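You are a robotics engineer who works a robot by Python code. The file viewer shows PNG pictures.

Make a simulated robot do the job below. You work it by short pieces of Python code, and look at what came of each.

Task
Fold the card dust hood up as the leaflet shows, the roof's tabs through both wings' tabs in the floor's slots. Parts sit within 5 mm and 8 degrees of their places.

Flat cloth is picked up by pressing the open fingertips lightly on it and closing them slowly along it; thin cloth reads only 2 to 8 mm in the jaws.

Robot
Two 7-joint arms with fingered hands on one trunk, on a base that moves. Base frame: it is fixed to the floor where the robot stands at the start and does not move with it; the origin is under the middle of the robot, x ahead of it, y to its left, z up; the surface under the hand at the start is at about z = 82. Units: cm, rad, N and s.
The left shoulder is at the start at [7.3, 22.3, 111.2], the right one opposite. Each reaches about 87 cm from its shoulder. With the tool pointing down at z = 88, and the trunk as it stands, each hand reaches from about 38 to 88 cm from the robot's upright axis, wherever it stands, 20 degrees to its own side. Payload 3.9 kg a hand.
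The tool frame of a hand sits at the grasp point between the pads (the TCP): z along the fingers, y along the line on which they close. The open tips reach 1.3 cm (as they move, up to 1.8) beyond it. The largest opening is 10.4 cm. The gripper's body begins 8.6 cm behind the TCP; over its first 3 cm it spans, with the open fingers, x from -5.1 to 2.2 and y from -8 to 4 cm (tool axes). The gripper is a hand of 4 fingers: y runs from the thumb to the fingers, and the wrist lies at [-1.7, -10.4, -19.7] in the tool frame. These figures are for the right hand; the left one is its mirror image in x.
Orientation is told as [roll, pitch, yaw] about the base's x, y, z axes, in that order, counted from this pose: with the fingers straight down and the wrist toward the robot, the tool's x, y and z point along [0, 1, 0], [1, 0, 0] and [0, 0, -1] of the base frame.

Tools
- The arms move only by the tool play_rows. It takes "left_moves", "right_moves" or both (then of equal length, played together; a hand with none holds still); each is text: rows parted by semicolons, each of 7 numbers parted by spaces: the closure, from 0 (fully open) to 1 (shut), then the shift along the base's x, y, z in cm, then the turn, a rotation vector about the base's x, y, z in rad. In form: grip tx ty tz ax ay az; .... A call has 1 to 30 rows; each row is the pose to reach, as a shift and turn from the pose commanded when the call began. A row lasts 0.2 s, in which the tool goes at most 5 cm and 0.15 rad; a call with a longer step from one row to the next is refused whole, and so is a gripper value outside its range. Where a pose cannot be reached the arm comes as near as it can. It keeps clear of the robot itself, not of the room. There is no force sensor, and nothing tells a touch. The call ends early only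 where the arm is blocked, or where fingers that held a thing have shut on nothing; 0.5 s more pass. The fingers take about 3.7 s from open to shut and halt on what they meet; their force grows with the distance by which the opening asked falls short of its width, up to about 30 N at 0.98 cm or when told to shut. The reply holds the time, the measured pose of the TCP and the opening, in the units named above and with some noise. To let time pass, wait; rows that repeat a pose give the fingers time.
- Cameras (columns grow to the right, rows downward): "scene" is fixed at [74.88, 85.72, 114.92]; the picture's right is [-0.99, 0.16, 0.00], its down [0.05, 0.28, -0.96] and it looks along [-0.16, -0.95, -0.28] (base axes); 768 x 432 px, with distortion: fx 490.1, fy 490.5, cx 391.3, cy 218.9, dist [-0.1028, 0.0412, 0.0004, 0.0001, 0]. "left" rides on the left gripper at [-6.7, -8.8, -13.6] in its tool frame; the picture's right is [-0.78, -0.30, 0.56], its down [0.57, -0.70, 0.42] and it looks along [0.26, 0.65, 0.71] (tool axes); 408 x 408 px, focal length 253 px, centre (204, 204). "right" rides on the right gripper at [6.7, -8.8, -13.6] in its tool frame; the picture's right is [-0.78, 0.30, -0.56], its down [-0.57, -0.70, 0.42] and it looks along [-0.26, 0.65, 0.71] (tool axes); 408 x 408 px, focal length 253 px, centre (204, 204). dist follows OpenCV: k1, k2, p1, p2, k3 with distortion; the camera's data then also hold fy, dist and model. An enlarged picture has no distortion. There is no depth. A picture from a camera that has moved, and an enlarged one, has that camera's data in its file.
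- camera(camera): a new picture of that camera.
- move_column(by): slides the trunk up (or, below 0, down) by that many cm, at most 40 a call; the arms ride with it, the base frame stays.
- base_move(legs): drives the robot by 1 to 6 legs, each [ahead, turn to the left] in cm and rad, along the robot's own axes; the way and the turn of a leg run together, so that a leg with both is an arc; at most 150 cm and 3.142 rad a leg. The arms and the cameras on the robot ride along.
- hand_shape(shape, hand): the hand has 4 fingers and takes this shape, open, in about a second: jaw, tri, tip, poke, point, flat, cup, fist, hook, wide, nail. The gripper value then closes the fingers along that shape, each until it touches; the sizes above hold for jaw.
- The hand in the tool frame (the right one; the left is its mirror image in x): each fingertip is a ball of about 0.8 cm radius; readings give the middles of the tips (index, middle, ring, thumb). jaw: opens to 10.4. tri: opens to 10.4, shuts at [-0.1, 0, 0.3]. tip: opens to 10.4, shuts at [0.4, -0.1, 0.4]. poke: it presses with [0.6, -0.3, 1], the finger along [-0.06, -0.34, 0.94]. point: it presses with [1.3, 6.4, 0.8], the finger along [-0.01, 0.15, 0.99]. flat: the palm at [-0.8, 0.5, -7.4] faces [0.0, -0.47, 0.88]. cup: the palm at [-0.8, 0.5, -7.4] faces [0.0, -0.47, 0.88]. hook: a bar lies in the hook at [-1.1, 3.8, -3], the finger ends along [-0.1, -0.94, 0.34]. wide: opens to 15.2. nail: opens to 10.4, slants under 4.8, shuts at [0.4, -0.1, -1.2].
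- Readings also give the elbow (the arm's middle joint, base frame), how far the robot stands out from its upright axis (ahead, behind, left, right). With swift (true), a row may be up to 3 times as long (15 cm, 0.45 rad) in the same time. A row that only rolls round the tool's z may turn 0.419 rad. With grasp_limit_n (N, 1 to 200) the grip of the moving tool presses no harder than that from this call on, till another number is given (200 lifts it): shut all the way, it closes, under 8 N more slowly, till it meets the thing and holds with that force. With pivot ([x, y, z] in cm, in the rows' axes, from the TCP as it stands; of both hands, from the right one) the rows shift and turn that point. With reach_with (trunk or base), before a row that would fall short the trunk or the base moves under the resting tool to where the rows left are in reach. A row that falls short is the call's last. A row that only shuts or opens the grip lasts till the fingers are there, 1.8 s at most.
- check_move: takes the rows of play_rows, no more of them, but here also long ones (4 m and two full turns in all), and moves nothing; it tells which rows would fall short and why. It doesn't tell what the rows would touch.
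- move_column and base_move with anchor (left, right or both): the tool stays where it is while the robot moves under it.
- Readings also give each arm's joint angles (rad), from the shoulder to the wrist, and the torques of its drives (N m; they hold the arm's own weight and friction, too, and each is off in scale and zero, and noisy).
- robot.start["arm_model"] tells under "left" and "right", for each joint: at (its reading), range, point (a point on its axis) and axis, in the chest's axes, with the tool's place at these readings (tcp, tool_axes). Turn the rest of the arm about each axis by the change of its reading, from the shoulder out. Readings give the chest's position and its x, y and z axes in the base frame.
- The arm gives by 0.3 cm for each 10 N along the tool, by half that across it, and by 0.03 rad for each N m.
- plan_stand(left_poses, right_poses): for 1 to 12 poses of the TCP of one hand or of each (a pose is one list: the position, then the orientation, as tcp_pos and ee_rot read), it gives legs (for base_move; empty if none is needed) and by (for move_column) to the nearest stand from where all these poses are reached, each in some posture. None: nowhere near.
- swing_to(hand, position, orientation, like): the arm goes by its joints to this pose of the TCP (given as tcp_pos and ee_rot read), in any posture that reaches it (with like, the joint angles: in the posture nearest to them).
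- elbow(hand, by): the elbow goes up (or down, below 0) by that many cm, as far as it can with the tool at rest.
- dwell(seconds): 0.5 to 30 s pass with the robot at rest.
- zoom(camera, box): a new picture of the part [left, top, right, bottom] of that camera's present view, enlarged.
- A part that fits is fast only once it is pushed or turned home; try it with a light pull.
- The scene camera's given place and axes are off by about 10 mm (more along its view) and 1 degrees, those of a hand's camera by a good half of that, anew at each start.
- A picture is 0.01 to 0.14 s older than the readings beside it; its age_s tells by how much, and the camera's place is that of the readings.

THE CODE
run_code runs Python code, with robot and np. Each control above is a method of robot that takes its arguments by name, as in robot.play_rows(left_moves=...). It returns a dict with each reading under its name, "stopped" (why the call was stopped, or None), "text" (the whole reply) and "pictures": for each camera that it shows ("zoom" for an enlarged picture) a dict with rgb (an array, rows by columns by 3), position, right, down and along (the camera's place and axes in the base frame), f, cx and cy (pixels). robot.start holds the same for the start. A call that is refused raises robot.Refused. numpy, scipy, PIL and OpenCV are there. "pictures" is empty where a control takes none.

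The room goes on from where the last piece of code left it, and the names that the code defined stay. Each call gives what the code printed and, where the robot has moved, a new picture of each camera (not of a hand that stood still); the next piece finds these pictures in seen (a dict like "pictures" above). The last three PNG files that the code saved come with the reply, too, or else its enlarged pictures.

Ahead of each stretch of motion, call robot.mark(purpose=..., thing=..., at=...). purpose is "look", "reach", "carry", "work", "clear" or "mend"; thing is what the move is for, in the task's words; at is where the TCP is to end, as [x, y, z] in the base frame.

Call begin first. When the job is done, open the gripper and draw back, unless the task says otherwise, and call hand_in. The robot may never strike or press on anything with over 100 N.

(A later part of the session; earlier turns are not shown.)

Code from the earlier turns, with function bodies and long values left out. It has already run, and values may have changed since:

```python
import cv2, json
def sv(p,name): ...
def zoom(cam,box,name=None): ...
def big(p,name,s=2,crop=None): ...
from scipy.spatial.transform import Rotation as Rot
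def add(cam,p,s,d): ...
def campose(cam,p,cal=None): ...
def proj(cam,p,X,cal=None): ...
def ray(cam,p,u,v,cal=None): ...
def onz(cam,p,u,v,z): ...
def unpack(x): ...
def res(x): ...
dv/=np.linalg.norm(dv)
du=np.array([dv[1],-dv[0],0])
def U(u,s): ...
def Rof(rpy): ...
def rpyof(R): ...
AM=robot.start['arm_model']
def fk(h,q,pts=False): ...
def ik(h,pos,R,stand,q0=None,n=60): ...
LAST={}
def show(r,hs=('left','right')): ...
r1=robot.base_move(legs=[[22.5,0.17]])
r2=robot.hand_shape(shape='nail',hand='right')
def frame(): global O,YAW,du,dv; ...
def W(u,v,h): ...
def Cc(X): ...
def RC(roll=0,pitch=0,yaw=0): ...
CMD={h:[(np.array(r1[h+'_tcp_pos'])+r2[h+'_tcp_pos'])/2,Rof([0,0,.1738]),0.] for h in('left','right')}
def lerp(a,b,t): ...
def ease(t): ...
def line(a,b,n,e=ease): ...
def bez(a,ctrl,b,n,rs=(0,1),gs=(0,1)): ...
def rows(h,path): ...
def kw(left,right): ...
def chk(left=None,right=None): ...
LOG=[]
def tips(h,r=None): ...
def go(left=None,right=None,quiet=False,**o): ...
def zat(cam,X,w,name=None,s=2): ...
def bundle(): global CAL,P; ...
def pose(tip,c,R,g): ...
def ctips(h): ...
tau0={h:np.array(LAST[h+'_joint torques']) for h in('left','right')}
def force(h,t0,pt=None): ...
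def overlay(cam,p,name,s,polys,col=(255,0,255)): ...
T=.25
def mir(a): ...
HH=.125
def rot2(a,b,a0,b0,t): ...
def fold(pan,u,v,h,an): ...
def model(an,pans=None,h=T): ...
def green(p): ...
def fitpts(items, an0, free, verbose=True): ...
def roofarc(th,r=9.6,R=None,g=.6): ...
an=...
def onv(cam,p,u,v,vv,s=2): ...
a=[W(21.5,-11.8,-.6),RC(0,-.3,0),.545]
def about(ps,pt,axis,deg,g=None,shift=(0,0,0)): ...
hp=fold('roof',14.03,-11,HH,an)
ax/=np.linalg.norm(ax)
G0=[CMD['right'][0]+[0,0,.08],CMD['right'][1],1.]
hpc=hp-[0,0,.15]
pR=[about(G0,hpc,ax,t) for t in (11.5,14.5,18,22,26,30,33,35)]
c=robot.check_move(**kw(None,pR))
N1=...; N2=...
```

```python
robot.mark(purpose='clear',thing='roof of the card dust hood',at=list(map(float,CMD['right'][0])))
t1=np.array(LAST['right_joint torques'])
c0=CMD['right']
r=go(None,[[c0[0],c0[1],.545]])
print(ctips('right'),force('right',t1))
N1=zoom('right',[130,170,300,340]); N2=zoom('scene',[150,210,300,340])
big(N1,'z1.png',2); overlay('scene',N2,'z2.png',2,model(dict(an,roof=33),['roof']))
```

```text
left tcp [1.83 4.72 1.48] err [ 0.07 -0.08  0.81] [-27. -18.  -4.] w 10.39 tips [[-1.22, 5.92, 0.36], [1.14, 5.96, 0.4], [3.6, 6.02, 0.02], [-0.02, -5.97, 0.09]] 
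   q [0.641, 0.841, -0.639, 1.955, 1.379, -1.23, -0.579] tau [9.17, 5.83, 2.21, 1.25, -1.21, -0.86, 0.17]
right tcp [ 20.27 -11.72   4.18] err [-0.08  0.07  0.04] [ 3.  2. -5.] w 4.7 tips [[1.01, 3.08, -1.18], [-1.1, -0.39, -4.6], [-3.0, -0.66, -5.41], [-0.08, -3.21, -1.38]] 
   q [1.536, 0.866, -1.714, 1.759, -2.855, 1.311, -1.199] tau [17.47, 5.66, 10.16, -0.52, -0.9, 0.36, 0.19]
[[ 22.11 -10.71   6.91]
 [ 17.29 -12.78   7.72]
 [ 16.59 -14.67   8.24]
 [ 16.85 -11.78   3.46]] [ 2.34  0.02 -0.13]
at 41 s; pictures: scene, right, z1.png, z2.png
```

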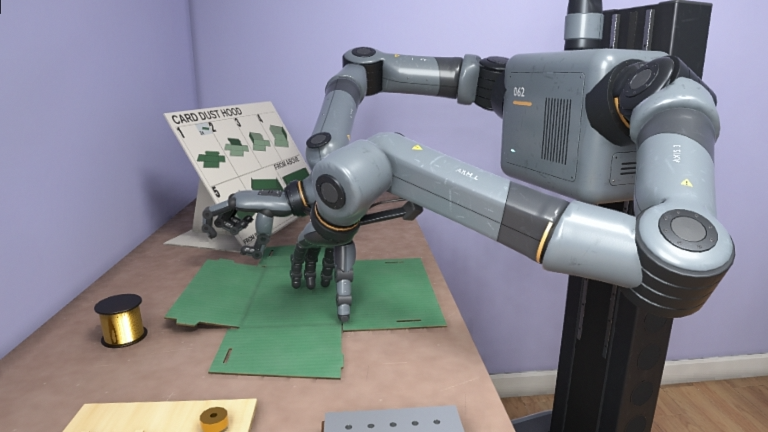

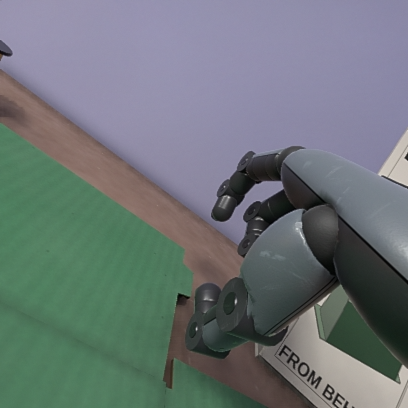

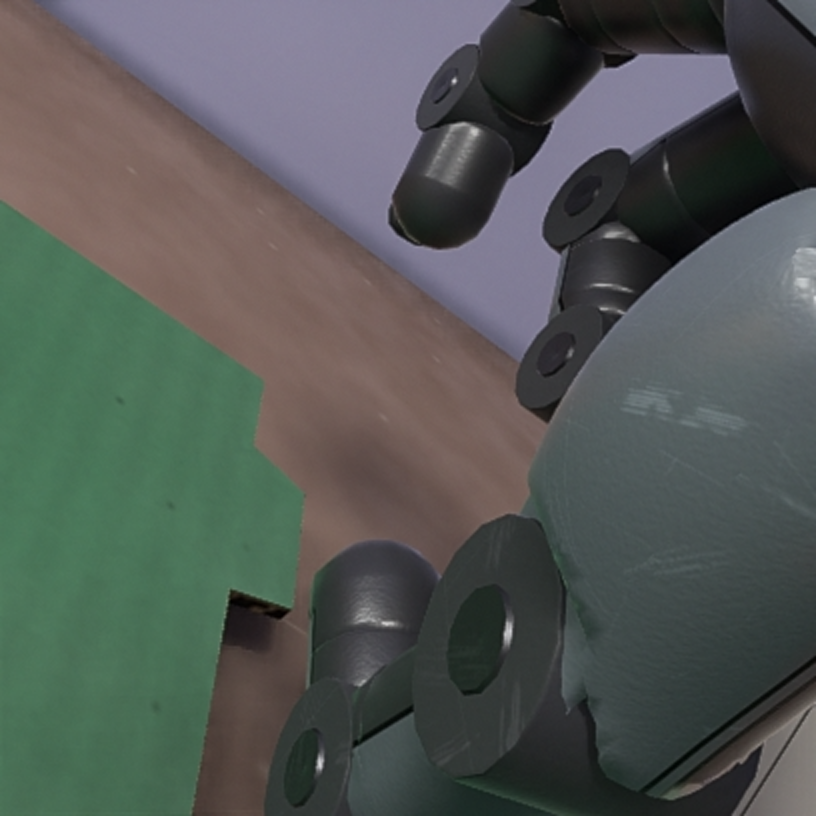

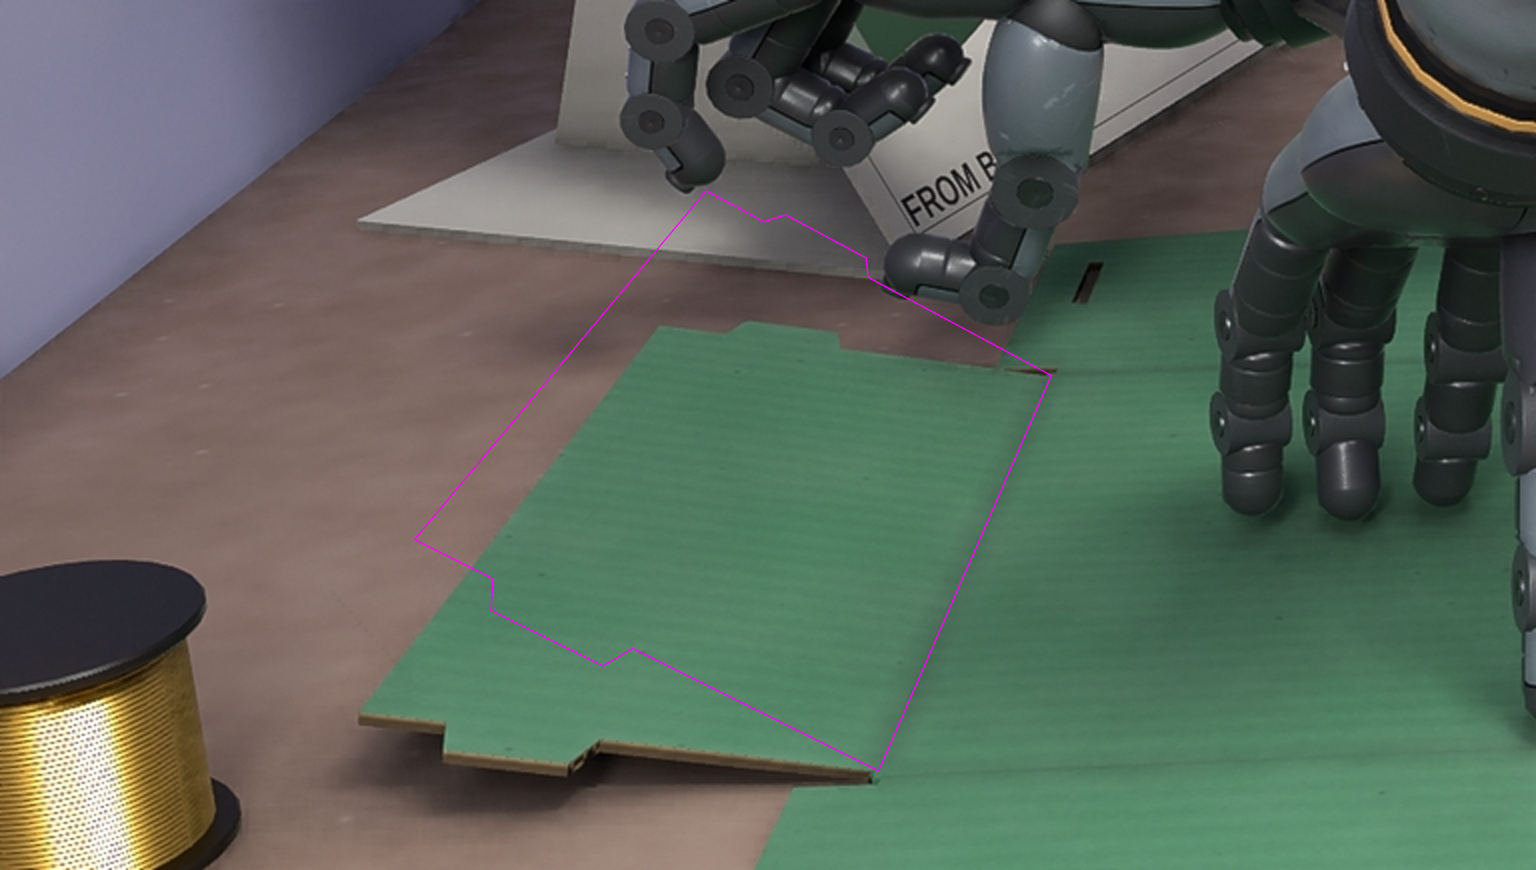

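```python
an=fitpts([('scene',N2,2,'roof',(24.2,10.84,T),(359,714)),('scene',N2,2,'roof',(24.2,-10.84,T),(659,326)),('scene',N2,2,'roof',(22.19,11.91,T),(444,751)),('scene',N2,2,'roof',(19.81,11.91,T),(568,765)),('scene',N2,2,'wL',(15.52,11.42,T),(791,788)),('scene',N2,2,'roof',(19.81,-11.91,T),(839,333))],an,['u','v','yaw','roof'])
fR=np.array([-1.1,2.4,.4])
a=pose(fR,(25.1,-5.6,1.15),RC(0,20,-.8),.7)
robot.mark(purpose='reach',thing='roof of the card dust hood',at=list(map(float,a[0])))
w1=[W(22,-6,7),RC(0,10,-.8),.545]
r=go(None,bez(CMD['right'],[W(20.5,-11.5,8)],w1,10),quiet=True)
r=robot.hand_shape(shape='jaw',hand='right'); CMD['right'][2]=0.
r=go(None,bez(CMD['right'],[a[0]+[0,0,4]],a,14,gs=(0,.3)),grasp_limit_n=20)
print(ctips('right'))
N1=zoom('right',[130,150,300,320]); N2=zoom('scene',[150,225,270,293])
overlay('right',N1,'z1.png',2,model(an,['roof'])); overlay('scene',N2,'z2.png',2,model(an,['roof']))
```

```text
{'u': -0.325, 'v': 0.021, 'yaw': -0.729, 'roof': 10.014} res [-0.3  -0.01  0.59  0.04 -0.12  0.09 -0.28 -0.17  0.65  0.   -0.53 -0.04]
left tcp [1.84 4.72 1.48] err [ 0.08 -0.08  0.81] [-27. -18.  -4.] w 10.4 tips [[-1.22, 5.92, 0.36], [1.11, 6.04, 0.44], [3.6, 6.02, 0.02], [-0.02, -5.97, 0.09]] 
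   q [0.641, 0.841, -0.639, 1.955, 1.379, -1.23, -0.579] tau [9.27, 5.72, 2.35, 0.65, -1.28, -0.87, 0.13]
right tcp [22.85 -4.33  2.48] err [-0.15  0.14  0.13] [ 2. -6. -1.] w 3.24 tips [[0.89, 2.38, 0.4], [-1.05, 2.39, 0.44], [-3.21, 2.46, 0.15], [0.09, -2.4, 0.34]] 
   q [1.487, 0.408, -1.415, 0.525, -1.653, 1.216, -2.442] tau [22.81, 7.87, 6.1, -0.28, 0.36, -0.31, 0.07]
[[24.97 -3.47  1.31]
 [24.93 -5.4   1.26]
 [25.07 -7.57  1.5 ]
 [20.47 -4.2   2.97]]
at 48 s; pictures: scene, right, z1.png, z2.png
```

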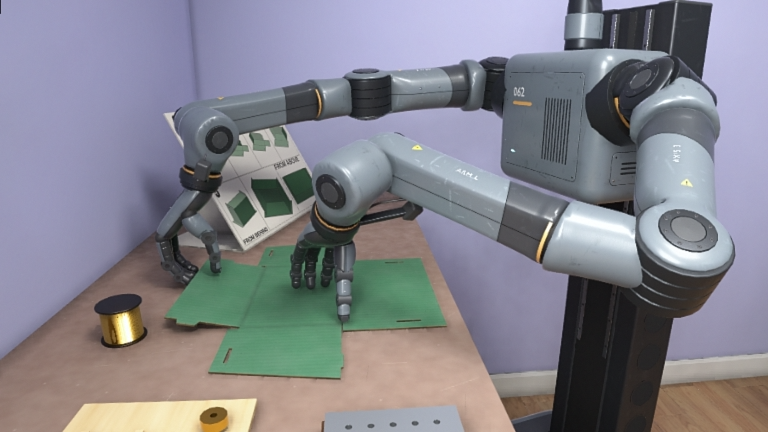

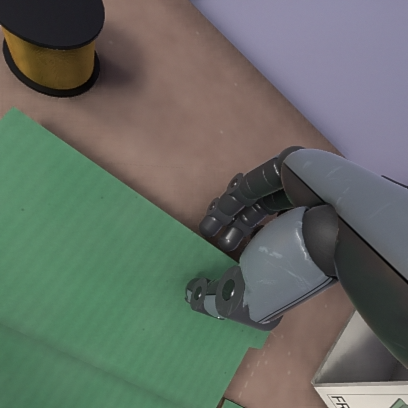

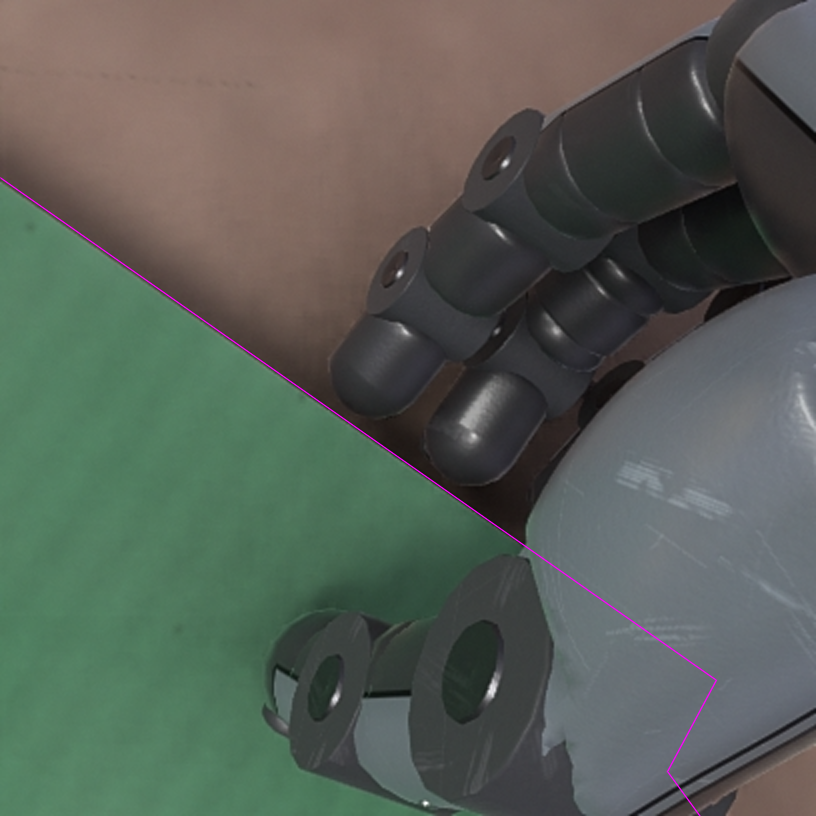

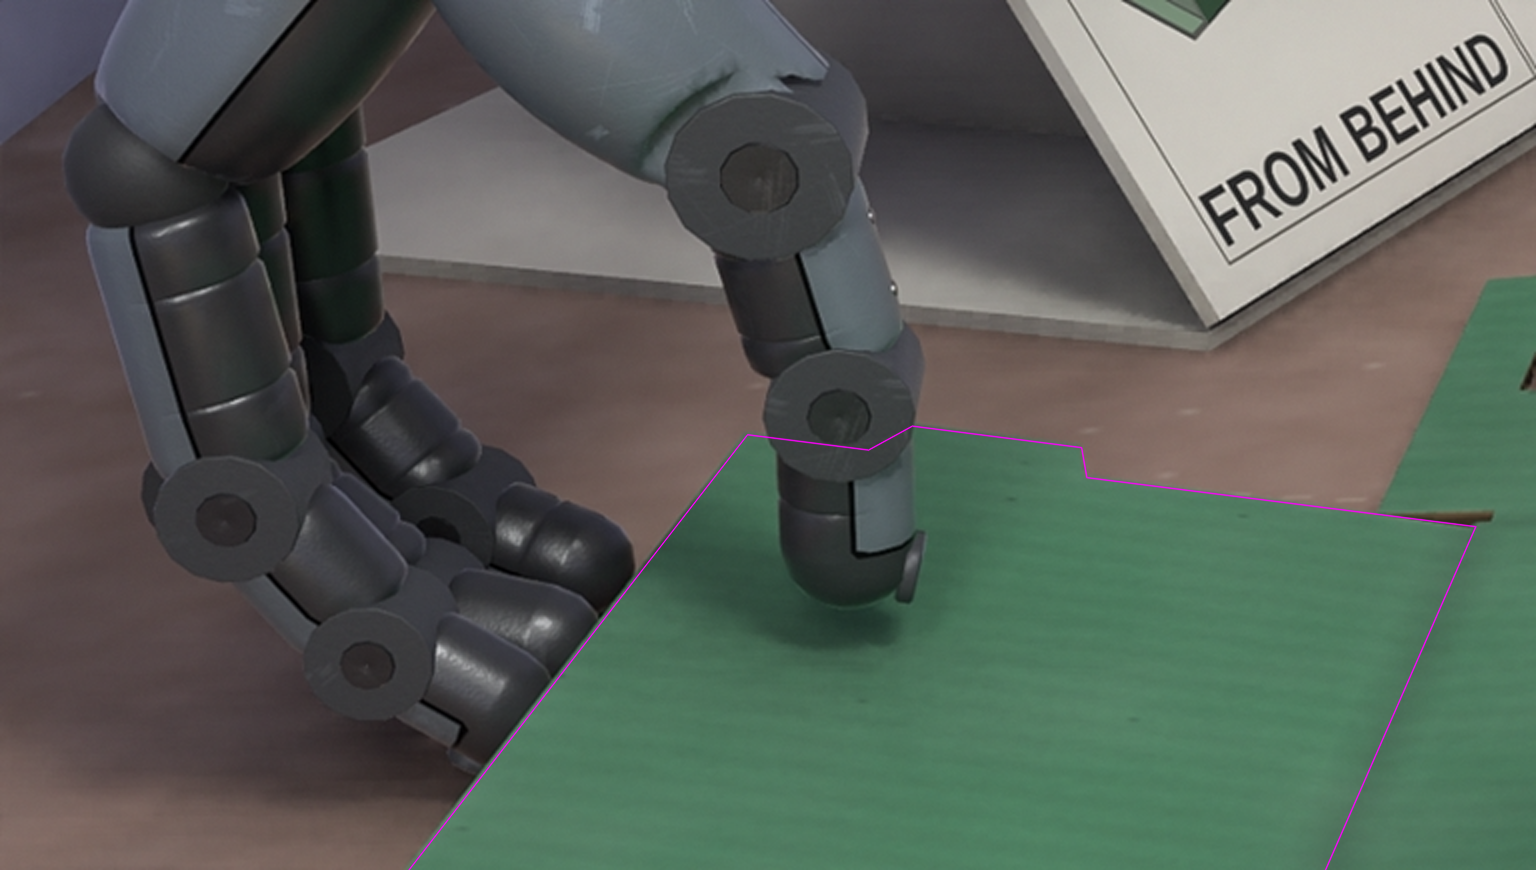

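```python
OFFR=np.array([-.07,0,.12])
hu=Cc(fold('roof',14.03,-5,HH,an))[0]
def rarc(th,g=.7):
    rho=np.interp(th,[10,20,30,45,60,75,90,113,130],[10.55,10.3,10.05,9.7,9.35,9.0,8.7,8.4,8.2]); n=np.interp(th,[10,25,40],[-.8,-.93,-.975]); p=np.interp(th,[10,25,90,113,130],[20,19,2,-2,-5])
    t=np.radians(th); return pose(fR,np.array([hu+rho*np.cos(t)-n*np.sin(t),-5.6,HH+rho*np.sin(t)+n*np.cos(t)])-OFFR,RC(0,p,-.8),g)
ths=[10,12,17,24,32,41,50,59,68,77,86,94,101,107,111,113]
pR=[lerp(CMD['right'],rarc(10),.5)]+[rarc(t) for t in ths]
mid=[W(hu+.07,-4.5,8.6),RC(0,0,-.8),.7]
pR+=[pR[-1]]+line(pR[-1],mid,6)
robot.mark(purpose='work',thing='roof of the card dust hood',at=list(map(float,mid[0])))
c=robot.check_move(**kw(None,pR)); print(c['text'])
if c['text'].startswith('every row'):
    r=go(None,pR)
    print(ctips('right'))
    N1=zoom('right',[0,0,408,408]); N2=zoom('scene',[160,200,320,340])
    overlay('right',N1,'z1.png',2,model(dict(an,roof=90),['roof'])); overlay('scene',N2,'z2.png',2,model(dict(an,roof=90),['roof']))
```

```text
every row is in reach
right fingertips at the last pose, as now bent (base frame): [[86.6, 9.6, 90.2], [86.4, 7.6, 90.2], [86.2, 5.5, 90.5], [81.7, 9.1, 90.3]]
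left tcp [1.84 4.72 1.5 ] err [ 0.08 -0.08  0.83] [-27. -18.  -4.] w 10.4 tips [[-1.22, 5.92, 0.36], [1.11, 6.04, 0.44], [3.6, 6.02, 0.02], [-0.02, -5.97, 0.09]] 
   q [0.641, 0.843, -0.637, 1.955, 1.379, -1.23, -0.579] tau [8.73, 6.27, 2.37, 1.04, -1.17, -0.8, 0.14]
right tcp [13.43 -4.41  8.77] err [-0.28  0.09  0.17] [ 4. -5. -5.] w 2.86 tips [[0.96, 2.31, 0.54], [-1.06, 2.24, 0.52], [-3.21, 2.46, 0.15], [-0.04, -2.49, 0.32]] 
   q [1.656, 0.792, -1.531, 1.497, -1.995, 1.251, -1.709] tau [18.6, 6.83, 10.67, -1.01, -0.05, -0.19, 0.21]
[[15.76 -3.49  8.25]
 [15.65 -5.51  8.26]
 [15.83 -7.67  8.62]
 [10.94 -4.4   8.44]]
at 54 s; pictures: scene, right, z1.png, z2.png
```

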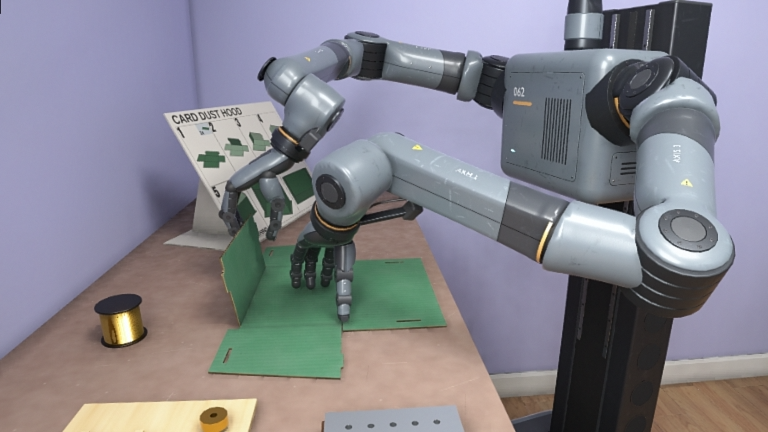

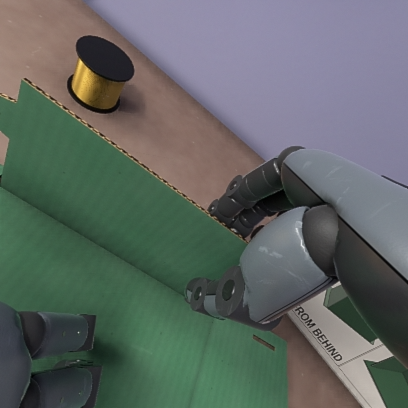

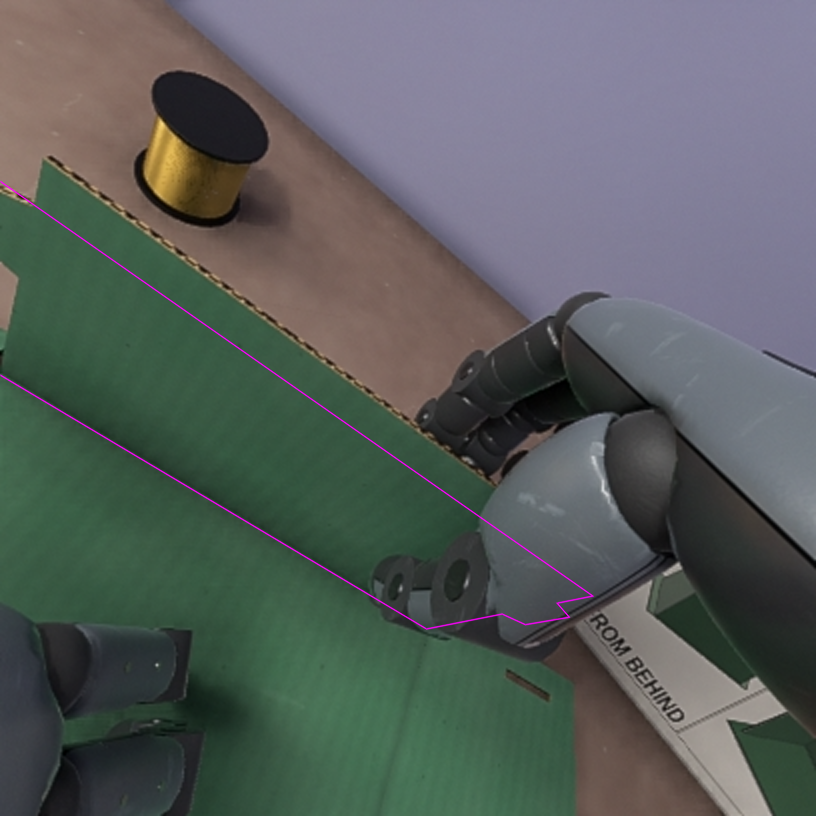

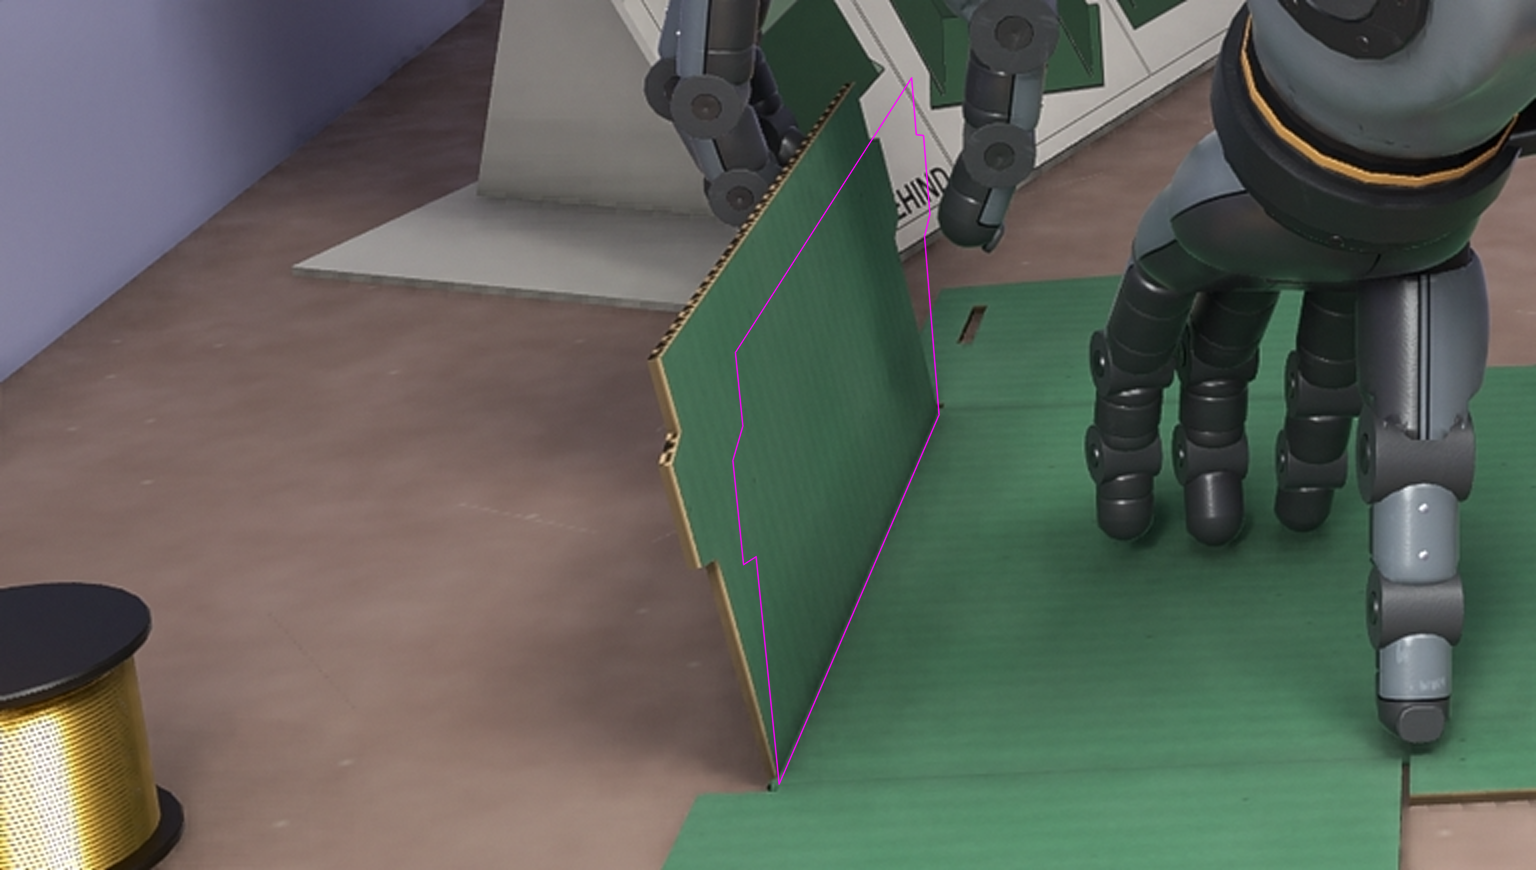

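```python
an=fitpts([('scene',N2,2,'roof',(24.2,10.84,T),(660,357)),('scene',N2,2,'roof',(24.2,10.84,0),(648,359)),('scene',N2,2,'roof',(24.2,-10.84,T),(854,82)),('scene',N2,2,'roof',(22.19,11.91,T),(672,461)),('scene',N2,2,'roof',(19.81,11.91,T),(704,567)),('scene',N2,2,'wL',(15.52,11.42,T),(696,797)),('scene',N2,2,'wR',(15.52,-21.45,T),(942,289)),('scene',N2,2,'floor',(0,12.85,T),(1409,795))],an,['u','v','yaw','roof'])
def gfeat(h,q):
    m=AM[h]; R=np.eye(3); Rs=[]
    for i in range(7):
        a=np.array(m['axis'][i]); R=R@cv2.Rodrigues(a/np.linalg.norm(a)*(q[i]-m['at'][i]))[0]; Rs.append(R)
    T_,Rt,ps,ax=fk(h,q,True); Fm=np.zeros((7,28))
    for j in range(7):
        for k in range(j,7): Fm[j,3*k:3*k+3]=np.cross(ax[j],Rs[k].T)[:,2]
        Fm[j,21+j]=1
    return Fm
RL=[robot.start,r1,r2]+[l[1] for l in LOG]
freeR=[0,1,2]+[3+i for i in (0,1,4,6,7,9,13,14,15)]
wt=1/np.array([.45,.45,.45,.6,.12,.12,.06])
def gfit(h,idx):
    Am=np.vstack([gfeat(h,RL[i][h+'_joint angles'])*wt[:,None] for i in idx]); b=np.concatenate([np.array(RL[i][h+'_joint torques'])*wt for i in idx])
    reg=np.diag(np.r_[np.repeat([.2,.1,.2,.1,2,1,.5],3),wt/1.0])
    return np.linalg.lstsq(np.vstack([Am,reg]),np.r_[b,np.zeros(28)],rcond=None)[0]
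GR=gfit('right',freeR)
def fext(h,Gp,r):
    q=r[h+'_joint angles']; d=np.array(r[h+'_joint torques'])-gfeat(h,q)@Gp
    T_,Rt,ps,ax=fk(h,q,True); J=np.cross(ax,T_-ps)/100; f=np.array(r['chest axes']).T@np.linalg.lstsq(J*wt[:,None],d*wt,rcond=None)[0]
    return d,np.array([f@du,f@dv,f[2]])
for i,r_ in enumerate(RL): print(i-3,'free' if i in freeR else '    ',*fext('right',GR,r_))
```

```text
{'u': -0.315, 'v': -0.032, 'yaw': -0.734, 'roof': 81.263} res [ 0.26  0.45  0.36  0.49  0.7  -0.2   0.11  1.74 -1.55 -0.14  0.52 -1.69 -0.54 -0.09  0.14 -0.23]
-3 free [ 0.58 -0.01 -0.11  0.09 -0.05 -0.04  0.  ] [0.09 0.   0.51]
-2 free [-0.2   0.44 -0.16  0.37 -0.04 -0.08  0.  ] [ 0.34  0.07 -0.16]
-1 free [ 0.36 -0.16 -0.33  0.01  0.    0.05  0.  ] [-0.16 -0.04  0.01]
0 free [-0.42  0.51  0.17  0.16  0.04  0.    0.09] [ 0.17  0.01 -0.22]
1 free [ 0.24  0.64 -0.22 -0.69  0.14  0.1  -0.05] [-0.71 -0.77  0.74]
2      [-0.7  -0.5  -0.69  0.02  0.19  0.16 -0.  ] [-0.88  0.05 -1.11]
3      [-0.06 -1.91 -0.2  -0.12  0.46  0.37 -0.08] [-3.08 -0.13  0.38]
4 free [-0.35  0.06  0.1  -0.21 -0.07 -0.04  0.03] [ 0.52  0.18 -0.56]
5      [-1.28 -3.15 -1.91  0.96  1.01  0.53 -0.11] [-5.25  0.5  -1.73]
6 free [-0.08  0.36  0.22 -0.59  0.06 -0.03 -0.06] [-0.06 -0.21  0.16]
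7 free [ 0.   -0.23 -0.07 -0.1  -0.02  0.05  0.01] [-0.05 -0.03 -0.1 ]
8      [-1.04  0.05 -0.67  0.52  0.29  0.57 -0.09] [-2.62 -1.27 -0.32]
9 free [-0.09 -0.87  0.33 -0.24  0.05  0.11 -0.05] [-0.66 -0.01  0.11]
10      [-1.86 -1.37 -1.71  0.03  0.39  0.42 -0.11] [-2.14 -0.14 -2.8 ]
11      [ 0.48 -0.64  0.07  0.16  0.07 -0.01 -0.09] [-0.89  0.05  0.77]
12      [ 0.   -1.25 -0.    1.29  0.21 -0.18 -0.16] [-2.94  0.23  0.6 ]
13 free [-0.33 -0.63  0.28  0.36 -0.08  0.    0.04] [-0.27  0.4   0.13]
14 free [ 0.03  0.15  0.13  0.59 -0.04 -0.06 -0.01] [0.19 0.11 0.04]
15 free [ 0.24  0.36 -0.27  0.45 -0.02 -0.03  0.02] [ 0.19 -0.13  0.28]
16      [-0.68  0.07  0.21  0.85  0.11  0.06  0.11] [-0.38  0.1  -0.5 ]
at 54 s; pictures: none, as the robot has not moved
```

```python
g1=[W(hu+1.3+.15,-4.5,8.45),RC(0,7,-.8),1.]
robot.mark(purpose='reach',thing='roof of the card dust hood',at=list(map(float,g1[0])))
r=go(None,line(CMD['right'],g1,6,lambda t:t)+[g1])
print(ctips('right'),fext('right',GR,r))
N1=zoom('right',[130,150,300,320]); N2=zoom('scene',[160,200,320,340])
big(N1,'z1.png'); overlay('scene',N2,'z2.png',2,model(an,['roof']))
```

```text
left tcp [1.83 4.74 1.47] err [ 0.07 -0.06  0.8 ] [-27. -18.  -4.] w 10.4 tips [[-1.22, 5.92, 0.36], [1.11, 6.04, 0.44], [3.6, 6.02, 0.02], [-0.02, -5.97, 0.09]] 
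   q [0.641, 0.841, -0.639, 1.953, 1.377, -1.23, -0.579] tau [9.11, 5.69, 2.75, 0.65, -1.25, -0.85, 0.15]
right tcp [14.84 -4.55  8.75] err [-0.25 -0.05  0.3 ] [-1. -1. -1.] w 0.92 tips [[0.81, 1.05, 0.24], [-1.13, 1.09, 0.31], [-3.04, 1.11, 0.03], [0.18, -0.41, -0.12]] 
   q [1.621, 0.759, -1.494, 1.333, -1.857, 1.251, -1.892] tau [17.72, 5.72, 8.88, -0.89, 0.29, 0.29, -0.02]
[[15.87 -3.75  8.39]
 [15.87 -5.69  8.31]
 [15.89 -7.6   8.59]
 [14.45 -4.36  8.92]] (array([-2.37, -1.27, -1.41,  0.78,  0.26,  0.6 , -0.1 ]), array([-2.07, -1.3 , -3.44]))
at 55 s; pictures: scene, right, z1.png, z2.png
```

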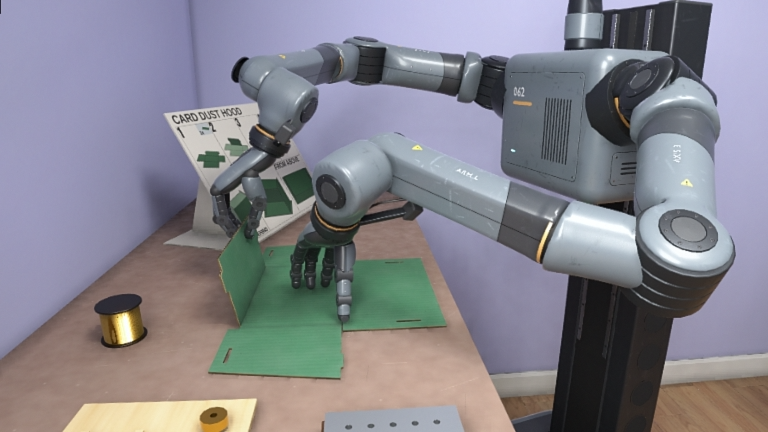

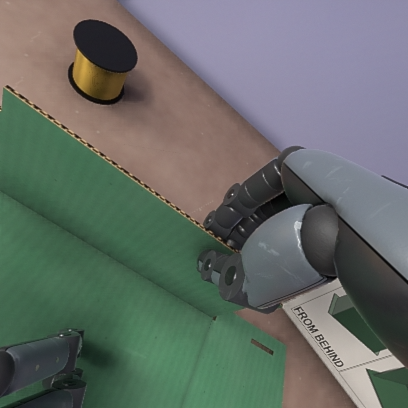

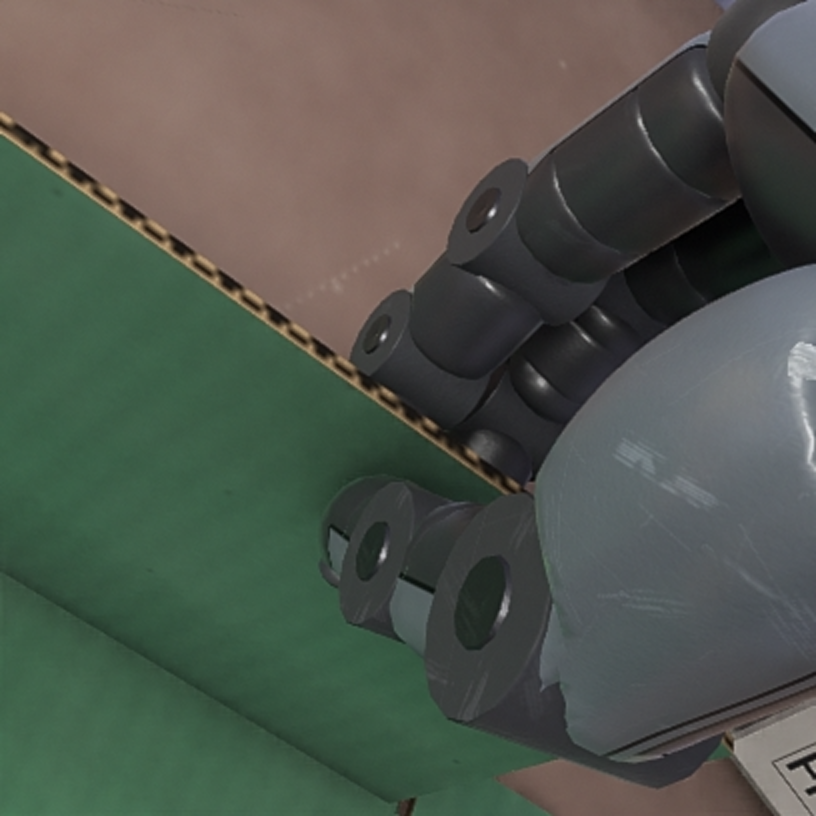

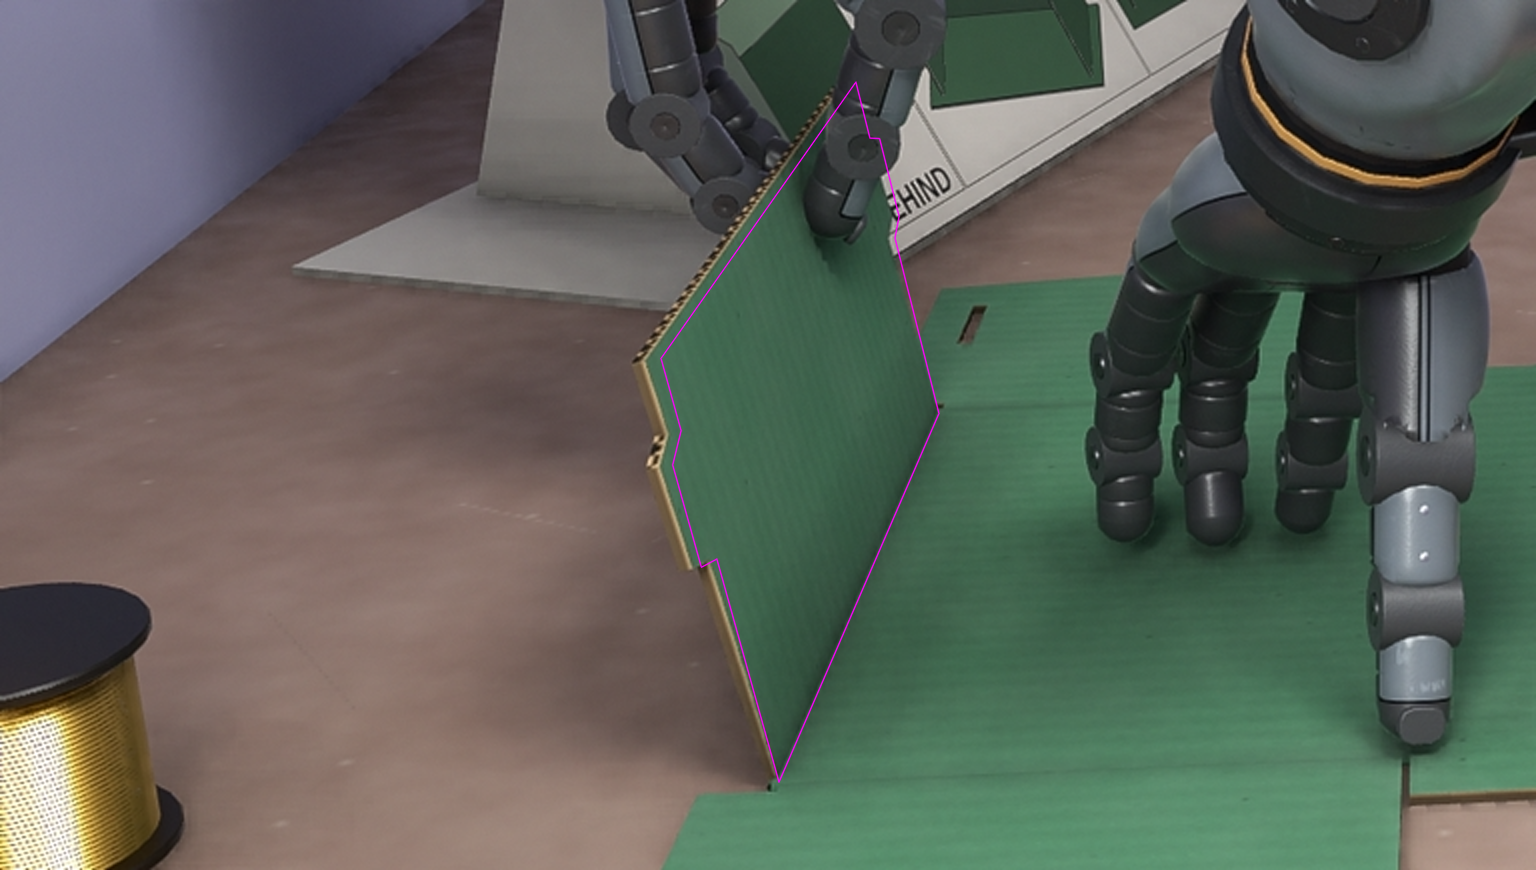

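```python
tL_=np.array([-.08,-2.93,.3])
hk=pose(tL_,(7.5,24.4,1.3),RC(0,-28,-91),.6)
robot.mark(purpose='reach',thing='left wing of the card dust hood',at=list(map(float,hk[0])))
pL=bez(CMD['left'],[W(1,4.8,9),W(4,18,9),hk[0]+[0,0,3.5]],hk,18,gs=(.15,.6),rs=(.1,1))
fe=fold('floor',-14,0,0,an); axv=-np.array(fold('floor',0,1,0,an)-fold('floor',0,0,0,an))
G1=[CMD['right'][0].copy(),CMD['right'][1],1.]
G1u=[G1[0]+[0,0,.12],G1[1],1.]
pR=[G1]*8+[about(G1u,fe,axv,5.5*ease((i+1)/8),shift=du*.8*ease((i+1)/8)) for i in range(8)]
print([(round(Cc(p+R@[0,-6+5*g,.1])[2],1),round(Cc(p+R@[3.6,6-5*g,.1])[0],1)) for p,R,g in pL])
ST=[21.85,1.8,.1718,111.15]
print(ik('left',hk[0],hk[1],ST,LAST['left_joint angles']))
c=robot.check_move(**kw(pL,pR)); print(c['text'])
if c['text'].startswith('every row'):
    r=go(pL,pR)
    print(ctips('right'),ctips('left'),fext('right',GR,r),r['left_elbow'])
    N1=zoom('left',[0,0,408,408]); N2=zoom('scene',[160,190,460,400]); N3=zoom('right',[0,0,408,408])
    big(N1,'z1.png',3); big(N2,'z2.png'); big(N3,'z3.png',2)
```

```text
[(np.float64(1.0), np.float64(7.2)), (np.float64(1.7), np.float64(7.1)), (np.float64(2.7), np.float64(7.0)), (np.float64(3.8), np.float64(6.9)), (np.float64(4.9), np.float64(6.9)), (np.float64(5.9), np.float64(7.0)), (np.float64(6.5), np.float64(7.3)), (np.float64(6.8), np.float64(7.8)), (np.float64(6.7), np.float64(8.5)), (np.float64(6.3), np.float64(9.1)), (np.float64(5.7), np.float64(9.8)), (np.float64(4.9), np.float64(10.3)), (np.float64(4.0), np.float64(10.7)), (np.float64(3.2), np.float64(11.0)), (np.float64(2.5), np.float64(11.1)), (np.float64(1.9), np.float64(11.1)), (np.float64(1.6), np.float64(11.1)), (np.float64(1.4), np.float64(11.1))]
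(array([ 1.03,  0.55, -0.09,  0.59,  1.63, -1.96, -1.66]), np.float64(1.1594159609328525), np.float64(0.012078069945258852), array([[ 26.1 ,  18.12, 111.16],
       [ 26.7 ,  24.97, 112.11],
       [ 33.22,  29.48, 108.59],
       [ 50.19,  39.28, 102.7 ],
       [ 60.35,  44.01, 101.17],
       [ 82.05,  53.64,  97.89],
       [ 81.64,  48.7 ,  95.51]]))
left hand would fall short: row 17, 18 (row 17: the arm is stretched; short by 0.5 cm and 0.035 rad; the last pose is in reach with the trunk moved by -5.0 cm; with reach_with the robot looks for a place from which the rows are in reach)
left fingertips at the last pose, as now bent (base frame): [[78.3, 30.6, 87.4], [80.6, 30.2, 87.4], [83.0, 30.2, 87.7], [80.5, 41.0, 82.0]]
right fingertips at the last pose, as now bent (base frame): [[86.4, 9.5, 93.0], [86.3, 7.6, 93.0], [86.2, 5.7, 93.3], [84.9, 9.0, 93.5]]
at 55 s; pictures: scene
```

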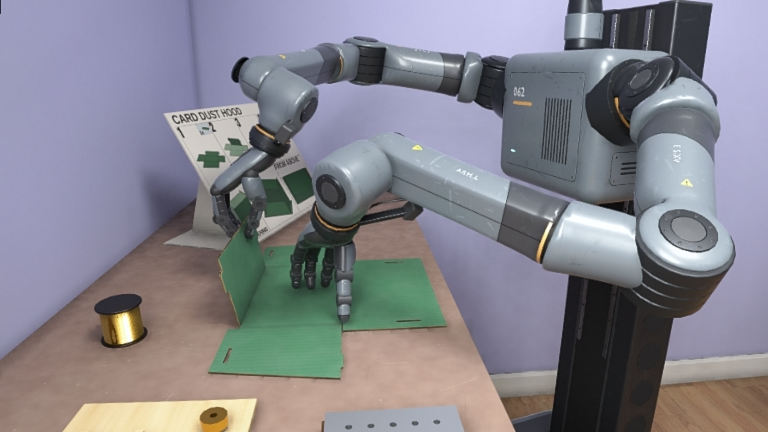

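```python
hk=pose(tL_,(5.5,24.7,1.3),RC(0,-28,-70),.6)
robot.mark(purpose='reach',thing='left wing of the card dust hood',at=list(map(float,hk[0])))
pL=bez(CMD['left'],[W(1,4.8,9),W(3,18,9.5),hk[0]+[0,0,3.5]],hk,18,gs=(.15,.6),rs=(.1,1))
pR=[G1]*8+[about(G1u,fe,axv,6.3*ease((i+1)/8),shift=du*.9*ease((i+1)/8)) for i in range(8)]
print(ik('left',hk[0],hk[1],ST,LAST['left_joint angles']))
c=robot.check_move(**kw(pL,pR)); print(c['text'])
if c['text'].startswith('every row'):
    r=go(pL,pR)
    print(ctips('right'),ctips('left'),fext('right',GR,r),r['left_elbow'])
    N1=zoom('left',[0,0,408,408]); N2=zoom('scene',[160,190,460,400]); N3=zoom('right',[0,0,408,408])
    big(N1,'z1.png',3); big(N2,'z2.png'); big(N3,'z3.png',2)
```

```text
(array([ 0.67,  0.77, -0.2 ,  1.16,  1.93, -1.52, -1.31]), np.float64(3.552713678800501e-15), np.float64(0.0), array([[ 26.1 ,  18.12, 111.16],
       [ 26.19,  25.05, 111.59],
       [ 29.98,  31.34, 106.96],
       [ 41.4 ,  45.46,  97.54],
       [ 52.16,  48.94,  97.84],
       [ 75.47,  54.5 ,  97.33],
       [ 76.83,  49.7 ,  95.  ]]))
every row is in reach
left fingertips at the last pose, as now bent (base frame): [[79.2, 30.9, 87.4], [81.5, 31.4, 87.4], [83.7, 32.2, 87.7], [77.5, 41.4, 82.0]]
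right fingertips at the last pose, as now bent (base frame): [[86.3, 9.6, 93.5], [86.2, 7.7, 93.5], [86.2, 5.8, 93.8], [84.9, 9.0, 93.9]]
left tcp [ 6.5 22.5  3. ] err [0.09 0.07 0.06] [ 5.  4. -3.] w 4.21 tips [[-0.92, 2.85, 0.42], [1.05, 2.96, 0.42], [3.16, 2.92, 0.08], [0.04, -2.9, 0.29]] 
   q [0.682, 0.784, -0.229, 1.155, 1.943, -1.518, -1.318] tau [18.36, 9.02, 5.58, 6.02, 0.68, 0.31, 0.23]
right tcp [14.82 -4.52 11.86] err [-0.05 -0.03  0.11] [ 0.  7. -0.] w 0.59 tips [[0.78, 0.95, 0.38], [-1.09, 0.83, 0.35], [-3.01, 0.96, 0.13], [0.1, -0.33, 0.04]] 
   q [1.684, 0.806, -1.496, 1.442, -1.925, 1.276, -1.808] tau [19.52, 6.15, 10.0, -1.83, -0.08, -0.27, 0.11]
[[15.77 -3.75 11.46]
 [15.63 -5.62 11.5 ]
 [15.74 -7.54 11.71]
 [14.49 -4.42 11.83]] [[ 6.56 19.63  3.96]
 [ 8.45 20.21  4.  ]
 [10.37 21.11  4.28]
 [ 5.71 24.8   1.4 ]] (array([-0.05, -0.68, -0.44,  0.23,  0.04,  0.02,  0.01]), array([-0.14,  0.25, -0.72])) [41.57, 45.77, 98.13]
at 60 s; pictures: scene, right, left, z1.png, z2.png, z3.png
```

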